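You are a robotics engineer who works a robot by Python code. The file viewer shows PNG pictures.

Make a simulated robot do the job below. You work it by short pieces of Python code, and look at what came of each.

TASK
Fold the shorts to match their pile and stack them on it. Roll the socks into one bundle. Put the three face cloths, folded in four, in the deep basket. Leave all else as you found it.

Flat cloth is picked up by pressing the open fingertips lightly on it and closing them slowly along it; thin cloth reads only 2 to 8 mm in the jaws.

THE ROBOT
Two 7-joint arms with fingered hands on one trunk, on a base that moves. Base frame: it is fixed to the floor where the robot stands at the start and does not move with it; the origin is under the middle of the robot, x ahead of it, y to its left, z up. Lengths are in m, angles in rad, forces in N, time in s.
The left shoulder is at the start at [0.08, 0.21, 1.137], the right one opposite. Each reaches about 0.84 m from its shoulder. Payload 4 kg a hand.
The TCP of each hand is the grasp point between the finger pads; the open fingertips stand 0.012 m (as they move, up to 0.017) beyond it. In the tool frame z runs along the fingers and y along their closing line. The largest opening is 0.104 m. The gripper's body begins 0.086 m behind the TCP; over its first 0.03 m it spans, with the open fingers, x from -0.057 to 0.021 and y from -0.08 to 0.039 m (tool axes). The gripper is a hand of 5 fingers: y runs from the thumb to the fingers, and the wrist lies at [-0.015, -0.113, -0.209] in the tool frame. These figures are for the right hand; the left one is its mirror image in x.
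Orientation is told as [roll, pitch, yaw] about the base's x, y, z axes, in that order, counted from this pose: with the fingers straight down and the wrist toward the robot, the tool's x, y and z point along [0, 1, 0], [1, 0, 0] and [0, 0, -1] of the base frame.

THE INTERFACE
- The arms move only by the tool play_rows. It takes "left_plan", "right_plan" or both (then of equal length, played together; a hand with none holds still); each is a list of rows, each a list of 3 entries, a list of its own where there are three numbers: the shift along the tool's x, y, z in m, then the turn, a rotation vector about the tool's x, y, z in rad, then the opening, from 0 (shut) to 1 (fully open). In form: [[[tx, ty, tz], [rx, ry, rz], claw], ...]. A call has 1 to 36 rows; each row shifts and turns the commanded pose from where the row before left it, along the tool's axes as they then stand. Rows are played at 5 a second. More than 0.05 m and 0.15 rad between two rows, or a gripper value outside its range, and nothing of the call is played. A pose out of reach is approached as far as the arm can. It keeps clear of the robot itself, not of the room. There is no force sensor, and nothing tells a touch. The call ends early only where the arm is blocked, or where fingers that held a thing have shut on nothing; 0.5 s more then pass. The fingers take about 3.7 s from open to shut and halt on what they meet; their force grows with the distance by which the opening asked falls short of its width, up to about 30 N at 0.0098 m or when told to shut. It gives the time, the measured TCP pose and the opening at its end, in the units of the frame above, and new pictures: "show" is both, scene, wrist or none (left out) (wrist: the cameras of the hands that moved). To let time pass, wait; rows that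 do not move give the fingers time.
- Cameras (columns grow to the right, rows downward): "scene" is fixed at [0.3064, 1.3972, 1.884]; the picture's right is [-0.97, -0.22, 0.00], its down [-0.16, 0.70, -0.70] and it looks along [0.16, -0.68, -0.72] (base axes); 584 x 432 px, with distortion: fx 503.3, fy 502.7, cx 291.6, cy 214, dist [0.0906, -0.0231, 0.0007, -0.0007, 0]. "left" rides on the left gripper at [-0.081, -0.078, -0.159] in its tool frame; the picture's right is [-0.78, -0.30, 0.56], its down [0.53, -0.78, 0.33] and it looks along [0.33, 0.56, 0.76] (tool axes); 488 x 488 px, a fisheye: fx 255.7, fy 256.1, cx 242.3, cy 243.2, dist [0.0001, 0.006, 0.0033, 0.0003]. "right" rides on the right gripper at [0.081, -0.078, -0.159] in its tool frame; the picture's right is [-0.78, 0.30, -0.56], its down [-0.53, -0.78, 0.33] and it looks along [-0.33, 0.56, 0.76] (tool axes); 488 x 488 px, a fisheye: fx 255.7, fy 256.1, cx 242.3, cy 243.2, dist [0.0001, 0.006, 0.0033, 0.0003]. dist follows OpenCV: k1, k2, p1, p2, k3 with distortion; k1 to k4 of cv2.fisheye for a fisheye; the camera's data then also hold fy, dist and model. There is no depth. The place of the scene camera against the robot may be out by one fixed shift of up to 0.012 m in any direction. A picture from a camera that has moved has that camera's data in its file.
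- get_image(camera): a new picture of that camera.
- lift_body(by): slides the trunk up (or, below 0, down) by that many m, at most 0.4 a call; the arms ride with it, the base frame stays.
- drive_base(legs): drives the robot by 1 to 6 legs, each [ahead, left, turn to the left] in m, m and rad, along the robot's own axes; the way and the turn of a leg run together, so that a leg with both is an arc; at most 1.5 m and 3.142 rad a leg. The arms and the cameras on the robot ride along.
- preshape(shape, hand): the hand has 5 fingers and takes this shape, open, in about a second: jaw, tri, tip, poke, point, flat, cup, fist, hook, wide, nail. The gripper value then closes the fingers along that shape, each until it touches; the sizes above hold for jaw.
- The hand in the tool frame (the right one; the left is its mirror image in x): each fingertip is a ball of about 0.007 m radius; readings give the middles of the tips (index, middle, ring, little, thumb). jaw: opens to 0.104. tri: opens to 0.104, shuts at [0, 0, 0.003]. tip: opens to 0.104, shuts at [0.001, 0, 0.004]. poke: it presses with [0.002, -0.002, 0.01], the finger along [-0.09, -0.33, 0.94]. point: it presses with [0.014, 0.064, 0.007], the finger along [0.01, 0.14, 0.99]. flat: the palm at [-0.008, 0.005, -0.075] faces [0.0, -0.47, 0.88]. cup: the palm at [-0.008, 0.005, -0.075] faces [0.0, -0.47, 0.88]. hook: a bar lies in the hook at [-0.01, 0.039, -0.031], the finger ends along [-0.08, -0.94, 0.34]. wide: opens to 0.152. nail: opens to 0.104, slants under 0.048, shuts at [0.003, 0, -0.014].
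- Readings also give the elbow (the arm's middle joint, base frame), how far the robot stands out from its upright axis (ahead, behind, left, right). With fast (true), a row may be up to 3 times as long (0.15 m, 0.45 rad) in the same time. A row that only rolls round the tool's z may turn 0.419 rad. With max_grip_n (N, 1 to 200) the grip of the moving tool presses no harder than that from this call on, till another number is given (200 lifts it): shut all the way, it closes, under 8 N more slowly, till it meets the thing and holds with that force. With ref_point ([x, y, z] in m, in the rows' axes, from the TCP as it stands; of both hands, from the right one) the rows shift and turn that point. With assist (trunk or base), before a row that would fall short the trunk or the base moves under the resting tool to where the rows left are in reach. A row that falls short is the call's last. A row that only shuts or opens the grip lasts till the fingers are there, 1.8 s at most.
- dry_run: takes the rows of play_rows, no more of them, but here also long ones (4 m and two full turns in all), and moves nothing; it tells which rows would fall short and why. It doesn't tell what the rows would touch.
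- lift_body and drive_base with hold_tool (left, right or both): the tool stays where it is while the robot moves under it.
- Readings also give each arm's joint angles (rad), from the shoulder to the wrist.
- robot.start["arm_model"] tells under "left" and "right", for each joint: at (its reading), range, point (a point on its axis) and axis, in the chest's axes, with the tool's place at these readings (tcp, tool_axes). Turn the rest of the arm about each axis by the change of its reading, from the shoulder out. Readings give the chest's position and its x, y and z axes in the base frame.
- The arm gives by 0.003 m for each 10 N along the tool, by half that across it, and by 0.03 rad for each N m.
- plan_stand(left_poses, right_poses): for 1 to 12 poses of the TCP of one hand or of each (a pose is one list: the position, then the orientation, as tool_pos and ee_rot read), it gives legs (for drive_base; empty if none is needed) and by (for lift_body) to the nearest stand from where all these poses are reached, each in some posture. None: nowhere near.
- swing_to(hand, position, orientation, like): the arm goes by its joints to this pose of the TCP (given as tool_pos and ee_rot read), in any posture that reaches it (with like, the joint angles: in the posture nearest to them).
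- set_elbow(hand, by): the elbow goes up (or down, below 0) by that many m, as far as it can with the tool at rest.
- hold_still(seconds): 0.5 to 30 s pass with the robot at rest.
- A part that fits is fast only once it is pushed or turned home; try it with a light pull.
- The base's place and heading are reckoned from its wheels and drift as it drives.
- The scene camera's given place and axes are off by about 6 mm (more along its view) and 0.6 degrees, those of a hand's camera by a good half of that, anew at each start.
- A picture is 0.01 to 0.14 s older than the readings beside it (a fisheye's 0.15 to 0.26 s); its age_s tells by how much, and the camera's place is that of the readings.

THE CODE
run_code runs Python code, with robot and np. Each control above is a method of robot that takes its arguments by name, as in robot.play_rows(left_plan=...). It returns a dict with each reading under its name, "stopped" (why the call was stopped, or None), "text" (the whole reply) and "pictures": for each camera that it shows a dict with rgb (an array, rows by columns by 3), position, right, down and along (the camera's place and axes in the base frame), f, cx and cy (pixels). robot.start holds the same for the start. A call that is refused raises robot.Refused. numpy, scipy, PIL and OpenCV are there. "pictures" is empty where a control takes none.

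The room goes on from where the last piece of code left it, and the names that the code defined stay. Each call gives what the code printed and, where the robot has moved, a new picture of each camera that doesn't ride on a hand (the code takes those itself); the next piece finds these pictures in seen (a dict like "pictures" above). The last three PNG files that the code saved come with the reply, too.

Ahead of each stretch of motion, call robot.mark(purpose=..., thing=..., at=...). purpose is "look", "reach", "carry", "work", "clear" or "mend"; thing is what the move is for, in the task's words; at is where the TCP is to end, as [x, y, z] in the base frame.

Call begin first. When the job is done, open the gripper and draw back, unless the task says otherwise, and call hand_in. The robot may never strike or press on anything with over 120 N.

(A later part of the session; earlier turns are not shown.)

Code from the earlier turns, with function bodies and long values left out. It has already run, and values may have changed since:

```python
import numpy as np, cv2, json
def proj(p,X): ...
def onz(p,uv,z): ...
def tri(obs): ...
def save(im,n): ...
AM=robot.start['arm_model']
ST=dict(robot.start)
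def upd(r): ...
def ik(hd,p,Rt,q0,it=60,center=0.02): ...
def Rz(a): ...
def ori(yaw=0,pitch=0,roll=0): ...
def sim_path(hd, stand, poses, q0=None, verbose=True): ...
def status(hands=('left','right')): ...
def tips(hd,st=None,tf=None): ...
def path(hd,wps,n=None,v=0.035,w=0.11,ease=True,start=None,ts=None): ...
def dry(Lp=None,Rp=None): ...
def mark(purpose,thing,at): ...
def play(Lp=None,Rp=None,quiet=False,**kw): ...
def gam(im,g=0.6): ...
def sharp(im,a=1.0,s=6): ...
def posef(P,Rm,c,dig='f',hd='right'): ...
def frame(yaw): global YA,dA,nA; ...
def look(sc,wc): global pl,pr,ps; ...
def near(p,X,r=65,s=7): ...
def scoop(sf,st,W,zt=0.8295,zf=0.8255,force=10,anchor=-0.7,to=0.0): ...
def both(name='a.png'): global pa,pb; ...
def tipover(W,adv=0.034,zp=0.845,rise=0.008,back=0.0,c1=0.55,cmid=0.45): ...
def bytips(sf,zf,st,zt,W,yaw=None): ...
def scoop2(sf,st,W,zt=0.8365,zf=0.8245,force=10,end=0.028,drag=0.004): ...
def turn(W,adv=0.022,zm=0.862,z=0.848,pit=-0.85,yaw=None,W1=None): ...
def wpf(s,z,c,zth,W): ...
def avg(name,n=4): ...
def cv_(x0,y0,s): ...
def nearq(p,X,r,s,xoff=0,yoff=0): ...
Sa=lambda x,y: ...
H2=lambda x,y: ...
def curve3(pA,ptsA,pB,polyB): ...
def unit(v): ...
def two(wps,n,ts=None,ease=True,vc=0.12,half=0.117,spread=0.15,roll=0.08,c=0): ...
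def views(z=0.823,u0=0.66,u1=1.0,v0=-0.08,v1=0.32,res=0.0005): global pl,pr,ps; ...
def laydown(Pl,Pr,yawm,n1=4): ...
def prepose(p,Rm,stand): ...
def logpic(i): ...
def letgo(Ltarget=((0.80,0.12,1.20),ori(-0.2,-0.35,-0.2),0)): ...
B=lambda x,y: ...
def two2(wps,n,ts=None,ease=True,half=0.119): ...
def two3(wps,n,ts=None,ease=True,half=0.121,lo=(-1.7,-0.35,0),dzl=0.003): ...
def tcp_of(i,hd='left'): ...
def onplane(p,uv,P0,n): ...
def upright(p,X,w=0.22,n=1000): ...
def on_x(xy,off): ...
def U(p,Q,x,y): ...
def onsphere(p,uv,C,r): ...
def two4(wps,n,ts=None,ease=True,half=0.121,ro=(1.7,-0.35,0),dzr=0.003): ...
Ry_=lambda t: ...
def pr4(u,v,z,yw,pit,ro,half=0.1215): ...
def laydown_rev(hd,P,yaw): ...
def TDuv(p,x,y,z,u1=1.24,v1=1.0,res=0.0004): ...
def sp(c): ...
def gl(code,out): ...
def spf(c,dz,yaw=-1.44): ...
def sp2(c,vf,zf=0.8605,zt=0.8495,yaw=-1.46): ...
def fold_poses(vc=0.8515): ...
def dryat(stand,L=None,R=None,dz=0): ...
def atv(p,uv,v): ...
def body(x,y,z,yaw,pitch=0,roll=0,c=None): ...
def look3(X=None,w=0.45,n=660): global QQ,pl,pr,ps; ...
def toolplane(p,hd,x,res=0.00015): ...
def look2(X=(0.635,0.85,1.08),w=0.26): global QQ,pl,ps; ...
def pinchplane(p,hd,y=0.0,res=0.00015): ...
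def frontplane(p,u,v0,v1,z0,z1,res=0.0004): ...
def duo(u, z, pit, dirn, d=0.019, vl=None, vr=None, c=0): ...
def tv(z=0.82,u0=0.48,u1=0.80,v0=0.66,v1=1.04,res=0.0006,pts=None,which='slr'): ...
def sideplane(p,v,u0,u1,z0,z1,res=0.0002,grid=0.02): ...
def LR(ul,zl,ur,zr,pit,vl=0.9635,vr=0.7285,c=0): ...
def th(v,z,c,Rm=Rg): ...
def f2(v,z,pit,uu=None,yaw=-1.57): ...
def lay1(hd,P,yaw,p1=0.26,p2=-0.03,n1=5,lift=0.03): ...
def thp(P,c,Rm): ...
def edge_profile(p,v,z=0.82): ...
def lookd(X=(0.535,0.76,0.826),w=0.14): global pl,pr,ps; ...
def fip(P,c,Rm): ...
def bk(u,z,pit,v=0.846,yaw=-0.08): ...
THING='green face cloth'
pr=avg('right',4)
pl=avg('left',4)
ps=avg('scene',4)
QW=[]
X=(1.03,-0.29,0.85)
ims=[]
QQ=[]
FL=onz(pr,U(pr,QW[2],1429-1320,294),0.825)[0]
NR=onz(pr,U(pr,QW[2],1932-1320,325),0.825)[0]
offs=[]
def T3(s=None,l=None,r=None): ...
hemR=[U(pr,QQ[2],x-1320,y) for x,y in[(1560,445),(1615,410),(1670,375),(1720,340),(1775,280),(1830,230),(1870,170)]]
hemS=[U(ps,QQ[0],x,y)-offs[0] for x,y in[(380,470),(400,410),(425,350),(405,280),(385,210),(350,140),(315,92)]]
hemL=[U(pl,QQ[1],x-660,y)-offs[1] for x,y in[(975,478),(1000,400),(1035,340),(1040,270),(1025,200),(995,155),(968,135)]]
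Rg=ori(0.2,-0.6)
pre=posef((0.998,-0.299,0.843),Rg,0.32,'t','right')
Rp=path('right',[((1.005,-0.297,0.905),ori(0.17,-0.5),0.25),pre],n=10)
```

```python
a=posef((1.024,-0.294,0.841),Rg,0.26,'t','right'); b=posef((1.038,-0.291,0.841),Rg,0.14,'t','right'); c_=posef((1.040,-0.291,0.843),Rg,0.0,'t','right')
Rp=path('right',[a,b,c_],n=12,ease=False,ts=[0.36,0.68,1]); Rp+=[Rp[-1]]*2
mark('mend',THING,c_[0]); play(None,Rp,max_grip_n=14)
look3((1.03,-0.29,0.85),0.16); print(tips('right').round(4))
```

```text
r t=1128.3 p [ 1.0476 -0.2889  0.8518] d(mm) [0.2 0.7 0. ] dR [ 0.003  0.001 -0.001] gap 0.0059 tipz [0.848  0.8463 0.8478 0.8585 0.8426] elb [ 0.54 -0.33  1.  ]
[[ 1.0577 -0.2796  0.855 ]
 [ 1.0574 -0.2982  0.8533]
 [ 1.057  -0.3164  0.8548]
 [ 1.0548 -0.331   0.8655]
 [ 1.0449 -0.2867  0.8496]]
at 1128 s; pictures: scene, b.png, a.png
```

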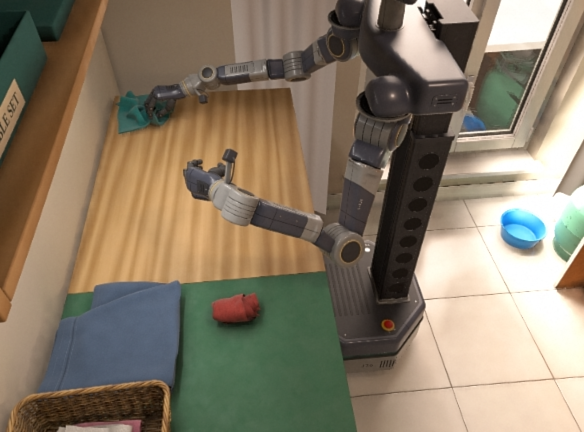

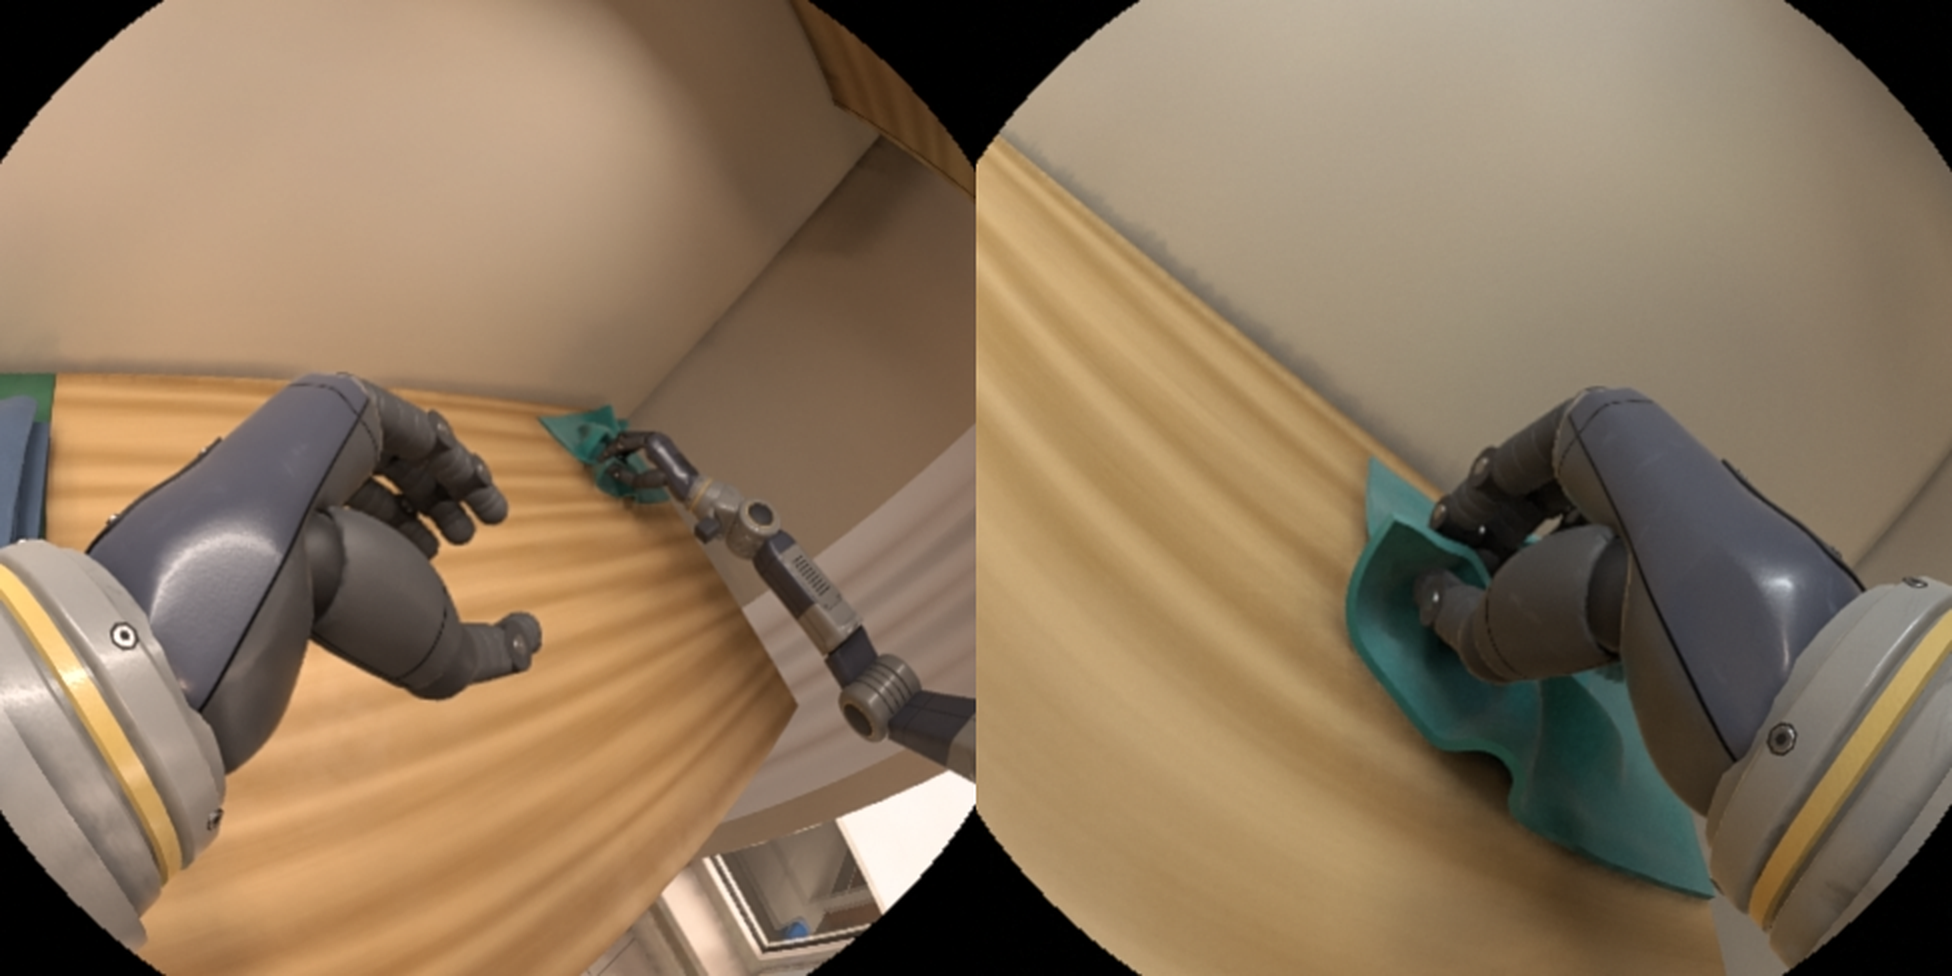

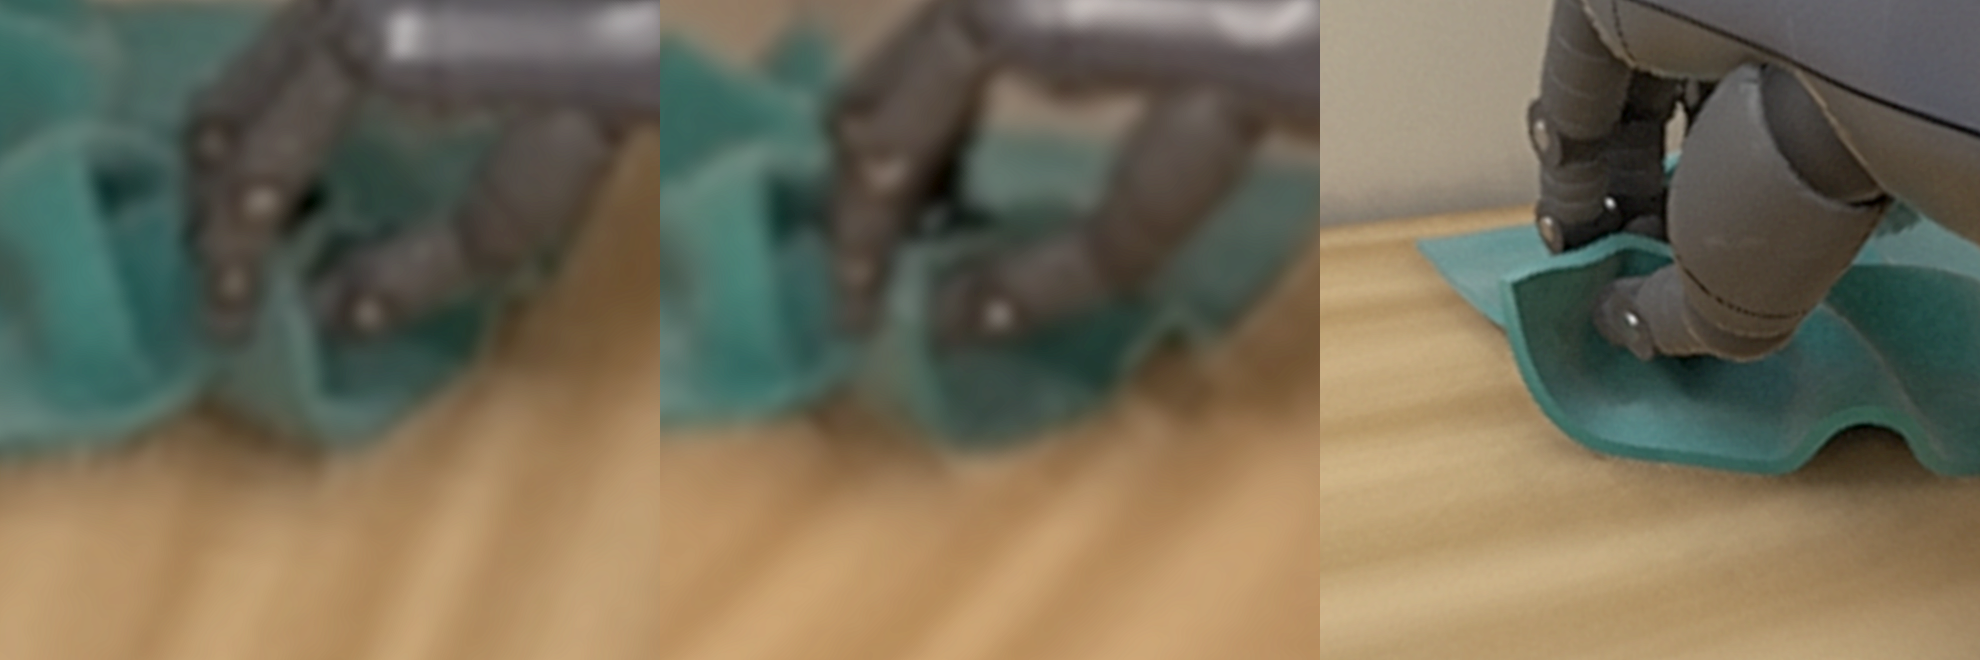

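```python
Rp=path('right',[((1.04,-0.283,0.91),ori(0.2,-0.55,0.03),0),((0.99,-0.23,1.07),ori(0.18,-0.35,0.25),0),((0.90,-0.12,1.19),ori(0.15,-0.15,0.55),0),((0.80,-0.03,1.225),ori(0.15,-0.05,0.7),0)],v=0.03)
Lp=path('left',[((0.79,0.17,1.0),ori(-0.1,0,-1.35),0.35)],n=len(Rp))
print(len(Rp))
if dry(Lp,Rp):
    mark('carry',THING,(0.80,-0.03,1.225))
    play(Lp,Rp); upd(robot.hold_still(seconds=1.5))
    look3((0.80,-0.02,1.04),0.46)
```

```text
24
DRY: every row is in reach
l t=1133.5 p [0.7893 0.1678 0.9998] d(mm) [-0.7 -2.2 -0.2] dR [ 0.004 -0.002  0.009] gap 0.038 tipz [0.9978 0.9814 0.9657 0.9546 0.9921] elb [0.43 0.33 0.89]
r t=1133.5 p [ 0.7996 -0.0303  1.2253] d(mm) [-0.4 -0.3  0.3] dR [-0.     0.003  0.006] gap 0.005 tipz [1.2203 1.2094 1.2002 1.1996 1.2194] elb [ 0.54 -0.4   1.23]
at 1136 s; pictures: scene, b.png, a.png
```

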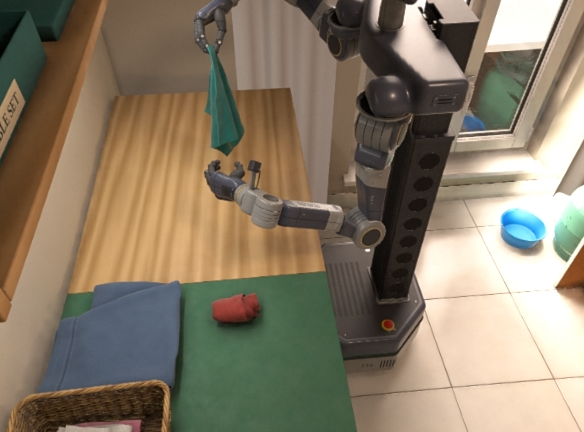

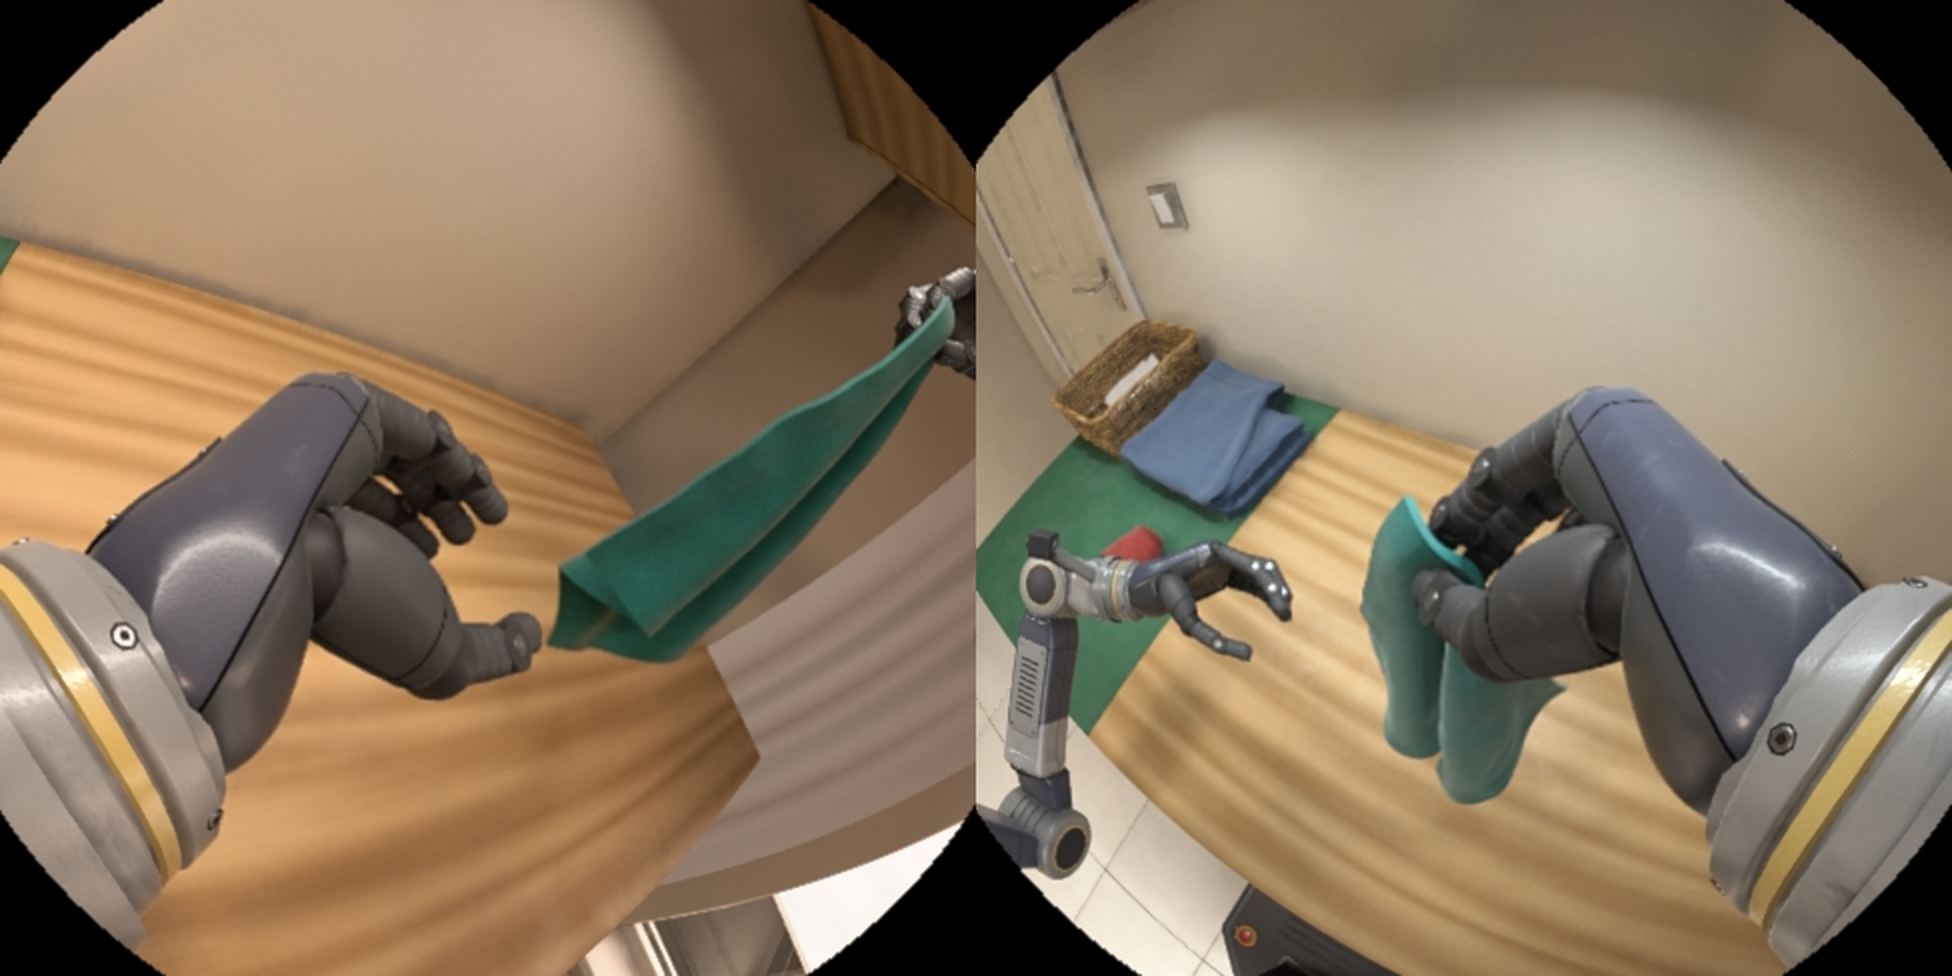

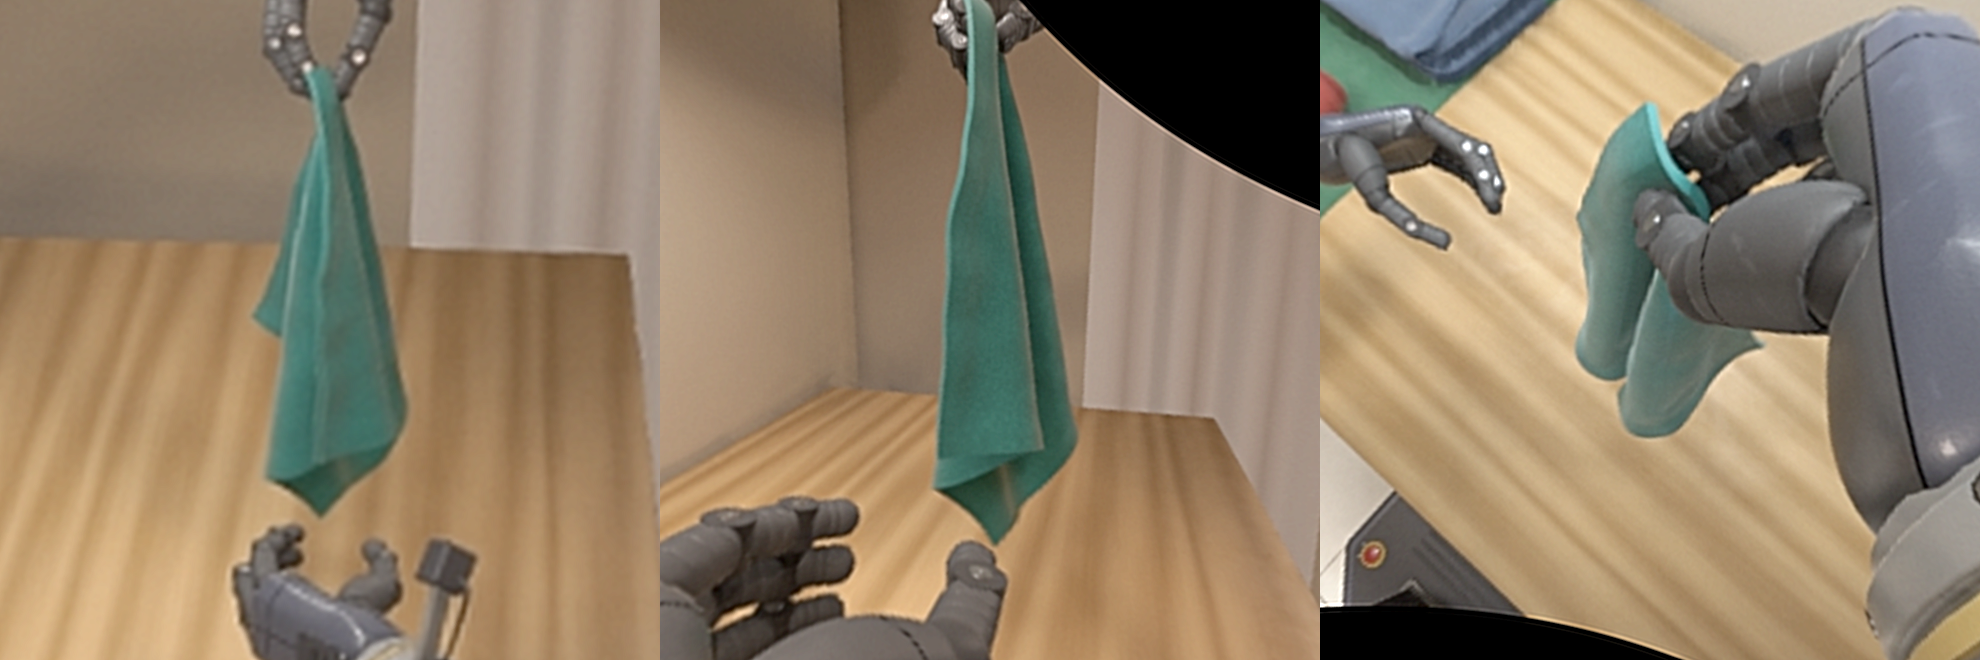

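```python
pr=avg('right',3); pl=avg('left',3); ps=avg('scene',3)
X=(0.80,0.0,0.96); ims=[];QQ=[]
for p in (ps,pl,pr):
    im,Q=upright(p,X,0.22,660); ims.append(sharp(gam(im,0.65),1.2,6)); QQ.append(Q)
save(np.hstack(ims),'a.png'); print(pl['position'],pr['position'])
```

```text
[0.7204 0.3096 1.1108] [ 0.7228 -0.0831  1.3915]
at 1139 s; pictures: a.png
```

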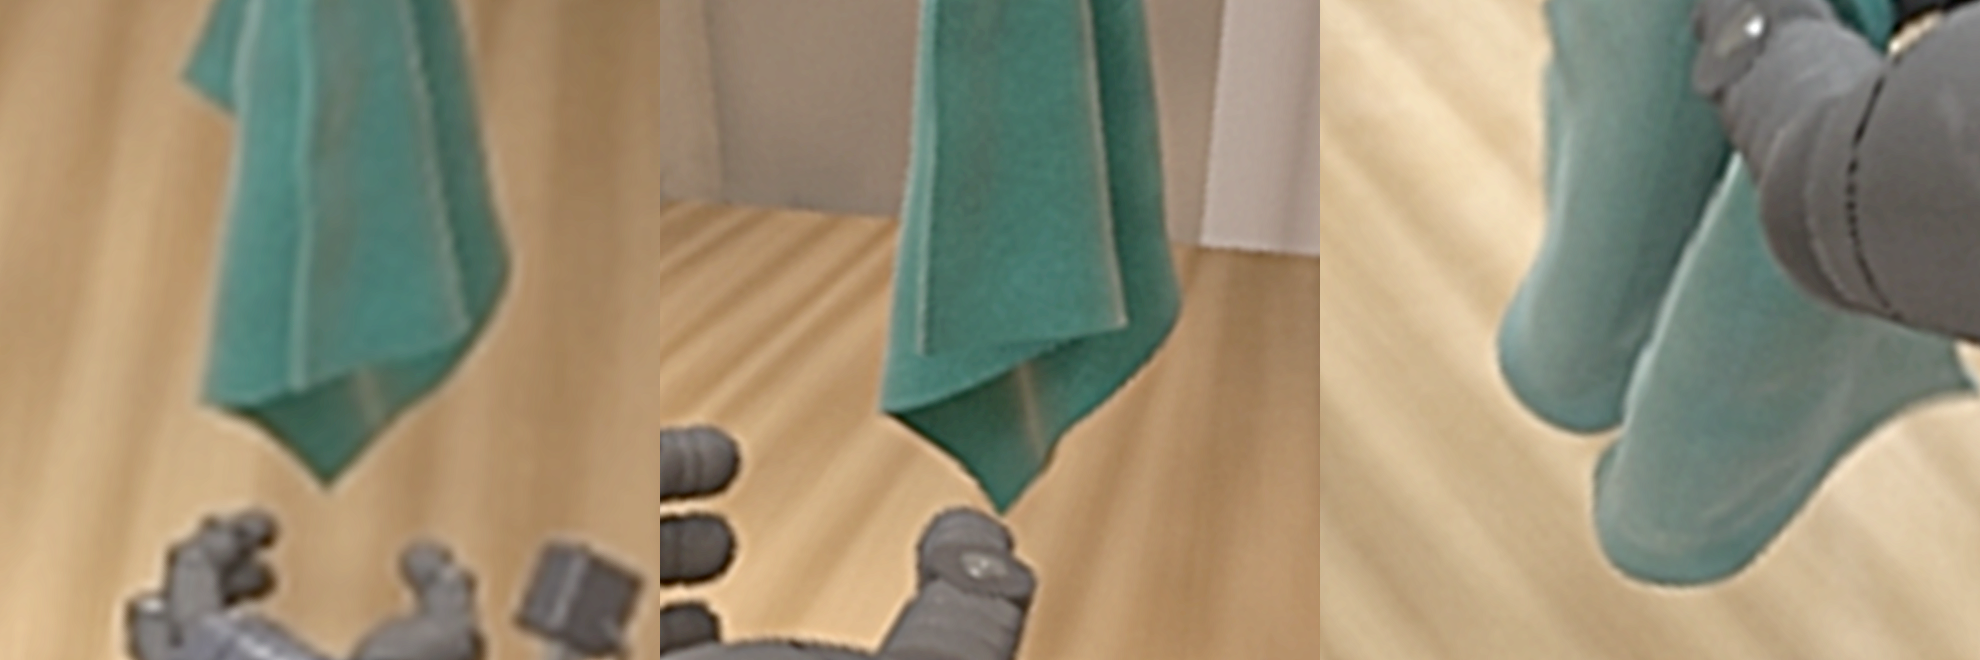

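```python
offs=[np.zeros(2),np.zeros(2)]
print('B',T3((297,385),(920,352)))
print('near fold',T3((468,330),(1127,322)))
print('far fold',T3((203,403),(885,410)))
print('bottom',T3((328,490),(1002,514)))
print('near fold2',T3((510,270),(1180,305)))
print('D',T3((183,75),None,(1979,388)))
for xy in [(1500,350),(1540,405),(1590,432),(1545,250),(1548,100),(1600,490),(1680,585)]:
    print(xy,onz(pr,U(pr,QQ[2],xy[0]-1320,xy[1]),0.95)[0].round(3))
```

```text
B (array([0.808 , 0.0496, 0.9747]), [0.0, 0.0])
near fold (array([0.7531, 0.0196, 0.9769]), [0.0006, 0.0006])
far fold (array([ 0.8445, -0.0159,  0.9146]), [0.0003, 0.0003])
bottom (array([ 0.8026, -0.0308,  0.8655]), [0.0007, 0.0007])
near fold2 (array([ 0.7407, -0.0379,  0.9593]), [0.0001, 0.0001])
D (array([ 0.854 , -0.088 ,  1.0008]), [0.0014, 0.0014])
(1500, 350) [0.76  0.031 0.95 ]
(1540, 405) [0.757 0.008 0.95 ]
(1590, 432) [ 0.763 -0.01   0.95 ]
(1545, 250) [0.795 0.048 0.95 ]
(1548, 100) [0.833 0.089 0.95 ]
(1600, 490) [ 0.752 -0.027  0.95 ]
(1680, 585) [ 0.751 -0.067  0.95 ]
at 1139 s; pictures: none, as the robot has not moved
```

```python
print([np.round(j['range'],2) for j in AM['left']['joints']] if 'joints' in AM['left'] else AM['left'].keys())
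status()
```

```text
dict_keys(['at', 'range', 'point', 'axis', 'slides', 'tcp', 'tool_axes'])
t 1135.1 stopped None base [0.3358 0.0753 0.0048 1.1858]
  left [0.7893 0.168  0.9999] rpy [-1.346 -0.002 -0.091] gap 0.038 elbow [0.43 0.33 0.89] q [ 0.94  0.22 -0.68  1.84  1.4  -1.33  0.36]
  right [ 0.7993 -0.0302  1.2254] rpy [ 0.7   -0.047  0.156] gap 0.005 elbow [ 0.54 -0.4   1.23] q [ 1.08  1.74 -0.97  1.79  1.89 -1.15  0.93]
at 1139 s; pictures: none, as the robot has not moved
```

```python
print(np.round(AM['left']['range'],2).tolist()); print(np.round(AM['right']['range'],2).tolist())
st=(0.336,0.075,0.005,1.186)
for hp,yw,pt,rl in [((0.74,0.05,1.225),0.9,-0.05,0.5),((0.74,0.05,1.225),1.1,-0.05,0.3),((0.70,0.10,1.225),1.1,-0.05,0.5),((0.70,0.10,1.225),1.2,-0.05,0.5),((0.66,0.10,1.225),1.2,-0.05,0.6),((0.70,0.0,1.225),1.0,-0.05,0.5)]:
    print('---',hp,yw,rl)
    P=path('right',[(hp,ori(yw,pt,rl),0)],n=8); q=np.array(ST['right_joint angles'])
    for p_,R_,_ in P[:-1]:
        q,_,_,_=ik('right',Rz(st[2]).T@(p_-np.array([st[0],st[1],st[3]])),Rz(st[2]).T@R_,q)
    sim_path('right',st,[P[-1][:2]],q0=q)
    d=Rz(yw-0.15)@(np.array([0.792,0.041,0.995])-np.array([0.8,-0.03,1.225]))+hp
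    sim_path('left',st,[(d,ori(-1.08+yw-0.15,0,-1.4))])
    print(dry(path('left',[(d,ori(-1.08+yw-0.15,0,-1.4),0.3)],n=8),P))
```

```text
[[-1.87, 1.87], [-1.15, 2.16], [-2.57, 2.57], [0.03, 2.57], [-2.86, 2.86], [-2.01, 2.01], [-3.0, 3.0]]
[[-1.87, 1.87], [-1.15, 2.16], [-2.57, 2.57], [0.03, 2.57], [-2.86, 2.86], [-2.01, 2.01], [-3.0, 3.0]]
--- (0.74, 0.05, 1.225) 0.9 0.5
right [0.74  0.05  1.225] err 0.000 0.00 q [ 0.6   1.64 -0.83  1.56  1.96 -1.53  0.4 ] elbow [ 0.66 -0.32  1.19]
left [0.686 0.096 0.995] err 0.000 0.00 q [ 0.96 -0.07 -0.73  1.99  1.37 -1.55  0.27] elbow [0.38 0.26 0.89]
DRY: every row is in reach
True
--- (0.74, 0.05, 1.225) 1.1 0.3
right [0.74  0.05  1.225] err 0.000 0.00 q [ 0.54  1.71 -0.84  1.51  1.96 -1.59  0.18] elbow [ 0.67 -0.3   1.21]
left [0.678 0.085 0.995] err 0.000 0.00 q [ 0.95 -0.36 -0.65  2.16  1.18 -1.49  0.2 ] elbow [0.33 0.19 0.91]
DRY: every row is in reach
True
--- (0.7, 0.1, 1.225) 1.1 0.5
right [0.7   0.1   1.225] err 0.000 0.00 q [ 0.43  1.65 -0.83  1.56  1.99 -1.53  0.37] elbow [ 0.68 -0.28  1.19]
left [0.638 0.135 0.995] err 0.000 0.00 q [ 1.06 -0.42 -0.43  2.22  1.31 -1.79  0.13] elbow [0.34 0.17 0.92]
DRY: every row is in reach
True
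--- (0.7, 0.1, 1.225) 1.2 0.5
right [0.7   0.1   1.225] err 0.000 0.00 q [ 0.4   1.64 -0.84  1.49  2.03 -1.57  0.27] elbow [ 0.69 -0.26  1.19]
left [0.634 0.128 0.995] err 0.000 0.00 q [ 1.03 -0.56 -0.36  2.28  1.27 -1.73  0.06] elbow [0.32 0.14 0.94]
DRY: every row is in reach
True
--- (0.66, 0.1, 1.225) 1.2 0.6
right [0.66  0.1   1.225] err 0.000 0.00 q [ 0.42  1.59 -0.81  1.62  2.08 -1.54  0.4 ] elbow [ 0.68 -0.27  1.18]
left [0.594 0.128 0.995] err 0.000 0.00 q [ 1.02 -0.7  -0.19  2.35  1.33 -1.85 -0.05] elbow [0.3  0.11 0.97]
DRY: every row is in reach
True
--- (0.7, 0.0, 1.225) 1.0 0.5
right [0.7   0.    1.225] err 0.000 0.00 q [ 0.74  1.61 -0.76  1.65  2.11 -1.62  0.32] elbow [ 0.63 -0.35  1.18]
left [0.641 0.041 0.995] err 0.000 0.00 q [ 0.85 -0.47 -0.68  2.19  1.11 -1.49  0.15] elbow [0.31 0.18 0.93]
DRY: every row is in reach
True
at 1140 s; pictures: scene
```

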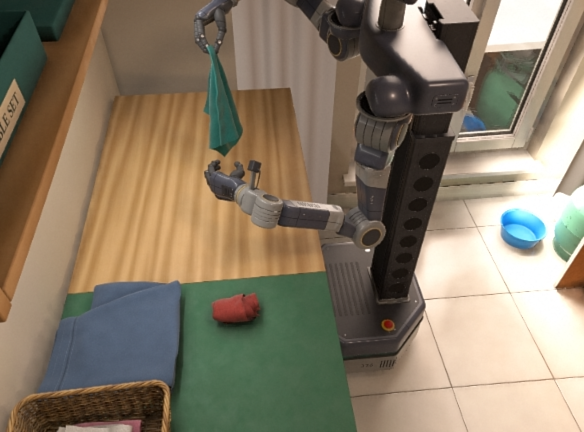

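```python
Rp=path('right',[((0.78,-0.03,1.225),ori(1.1,-0.05,0.55),0)],n=14)
Lp=path('left',[((0.73,0.085,1.0),ori(-0.13,0,-1.4),0.32)],n=14)
if dry(Lp,Rp):
    mark('reach',THING,(0.73,0.085,1.0))
    play(Lp,Rp); upd(robot.hold_still(seconds=1.5))
    look3((0.73,0.02,0.98),0.22); print(tips('left').round(3))
```

```text
DRY: every row is in reach
l t=1143.2 p [0.731  0.0821 0.999 ] d(mm) [ 1.  -2.9 -1. ] dR [ 0.01  -0.008  0.017] gap 0.0347 tipz [0.9973 0.9808 0.9652 0.9527 0.9915] elb [0.37 0.26 0.89]
r t=1143.2 p [ 0.7801 -0.0301  1.2262] d(mm) [ 0.1 -0.1  1.2] dR [ 0.004 -0.     0.003] gap 0.005 tipz [1.2201 1.2112 1.2047 1.2068 1.2188] elb [ 0.64 -0.33  1.2 ]
[[0.754 0.075 1.005]
 [0.755 0.078 0.988]
 [0.756 0.085 0.973]
 [0.76  0.099 0.96 ]
 [0.705 0.083 0.999]]
at 1145 s; pictures: scene, b.png, a.png
```

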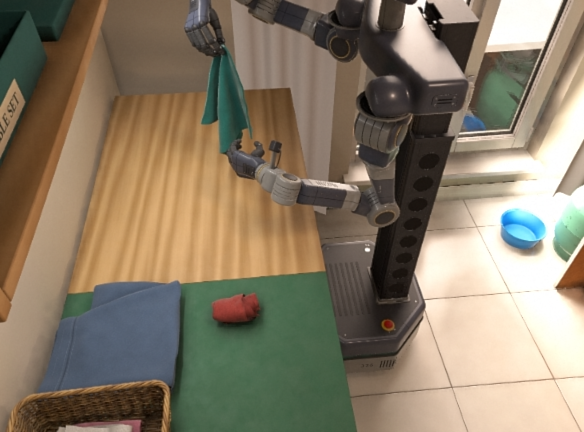

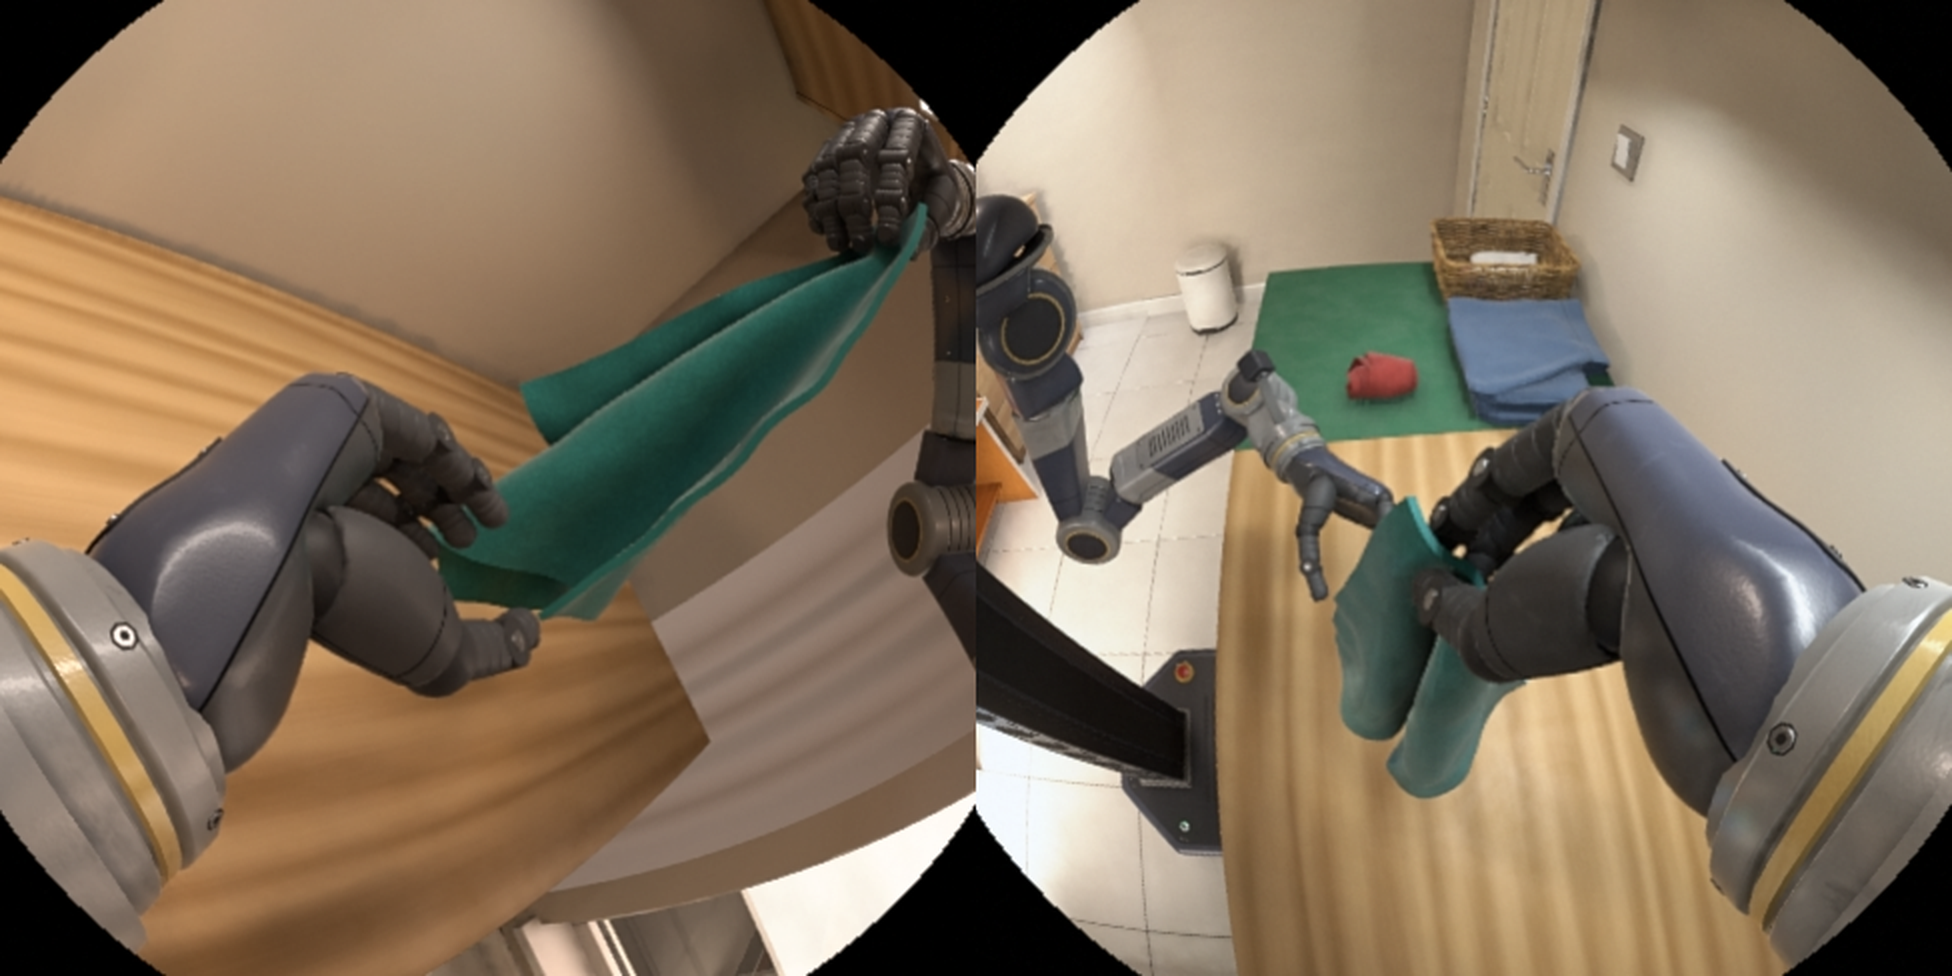

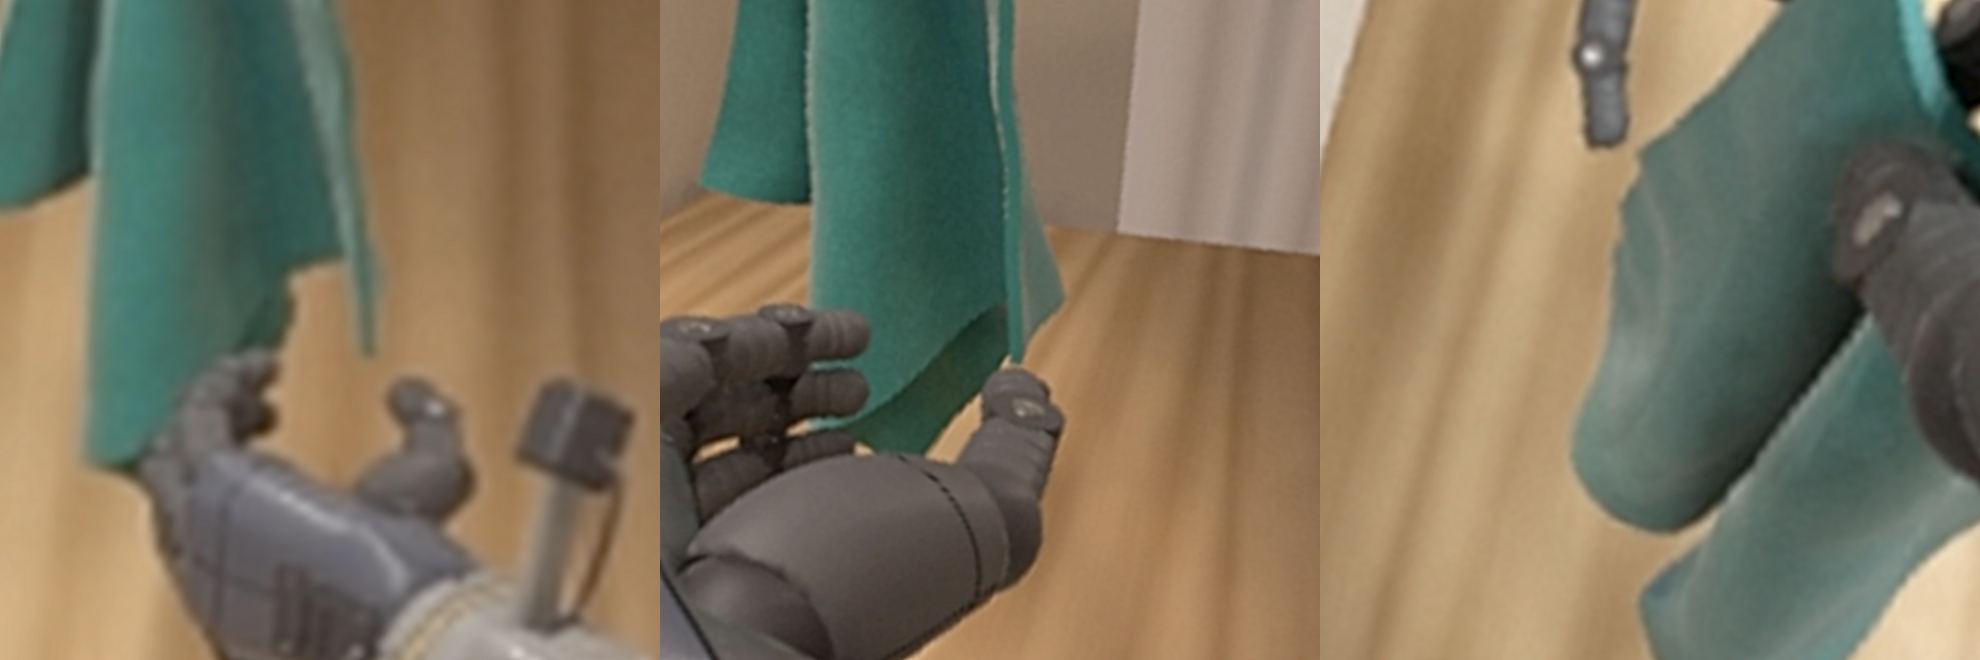

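```python
pr=avg('right',3); pl=avg('left',3); ps=avg('scene',3)
X=(0.715,0.02,0.99); ims=[];QQ=[]
for p in (ps,pl,pr):
    im,Q=upright(p,X,0.14,660); ims.append(sharp(gam(im,0.65),1.2,6)); QQ.append(Q)
save(np.hstack(ims),'a.png')
```

```text
at 1145 s; pictures: a.png
```

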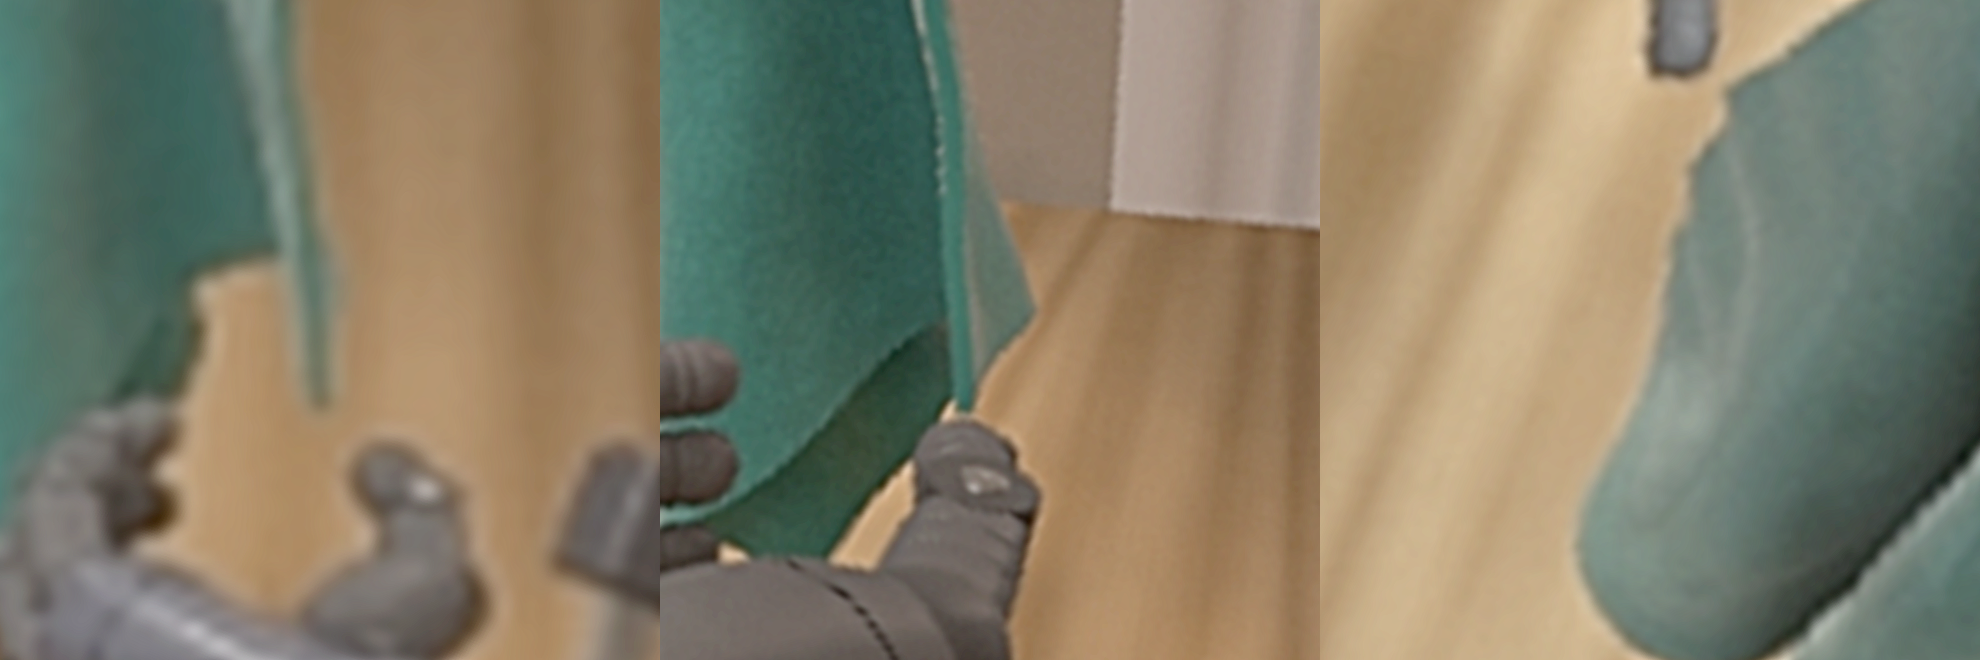

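```python
print('B',T3((318,408),(964,410)))
for r in [(1727,92),(1692,168)]: print('B3',r,T3((318,408),(964,410),r),T3(None,(964,410),r))
print('thumb',T3((385,475),(962,462),(1680,45)),tips('left')[4].round(4))
print('thumb sl',T3((385,475),(962,462)))
print('fold',T3((335,270),(1035,315)), T3(None,(1035,315),(1580,540)))
for xy in [(1727,92),(1692,168),(1665,290),(1640,400),(1580,540)]:
    print(xy,onz(pr,U(pr,QQ[2],xy[0]-1320,xy[1]),0.978)[0].round(3))
```

```text
B (array([0.7179, 0.0304, 0.9765]), [0.0005, 0.0005])
B3 (1727, 92) (array([0.7142, 0.0697, 1.0037]), [0.0049, 0.007, 0.003]) (array([0.7119, 0.0715, 1.0015]), [0.0045, 0.0045])
B3 (1692, 168) (array([0.7143, 0.0557, 0.9941]), [0.0042, 0.0035, 0.0012]) (array([0.7122, 0.057 , 0.9927]), [0.0011, 0.0011])
thumb (array([0.7043, 0.0819, 0.999 ]), [0.0005, 0.0006, 0.0011]) [0.705  0.0831 0.9991]
thumb sl (array([0.7048, 0.0823, 0.9993]), [0.0, 0.0])
fold (array([ 0.7136, -0.0258,  0.9716]), [0.0007, 0.0007]) (array([ 0.7132, -0.0238,  0.9721]), [0.0006, 0.0006])
(1727, 92) [0.714 0.084 0.978]
(1692, 168) [0.712 0.063 0.978]
(1665, 290) [0.714 0.034 0.978]
(1640, 400) [0.716 0.008 0.978]
(1580, 540) [ 0.713 -0.025  0.978]
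at 1145 s; pictures: none, as the robot has not moved
```

```python
G=np.array([0.7175,0.0115,0.9985]); RG=ori(-0.08,0,-1.48)
Lp=path('left',[((0.720,0.05,0.999),ori(-0.1,0,-1.45),0.31),(G,RG,0.27)],n=7)
Lp+=[(G,RG,max(0,0.27-0.045*i)) for i in range(1,9)]
if dry(Lp,None):
    mark('reach',THING,G); play(Lp,None,max_grip_n=12)
    look3((0.717,0.015,0.995),0.14); print(tips('left').round(4))
```

```text
DRY: every row is in reach
l t=1149.7 p [0.7189 0.0087 0.9976] d(mm) [ 1.4 -2.8 -0.9] dR [ 0.007 -0.003  0.012] gap 0.0079 tipz [0.9963 0.9791 0.9637 0.9498 0.9915] elb [0.33 0.23 0.9 ]
[[0.7273 0.005  1.0033]
 [0.7264 0.0074 0.9861]
 [0.7249 0.0107 0.9707]
 [0.7277 0.0249 0.9568]
 [0.7135 0.0079 0.9985]]
at 1150 s; pictures: scene, b.png, a.png
```

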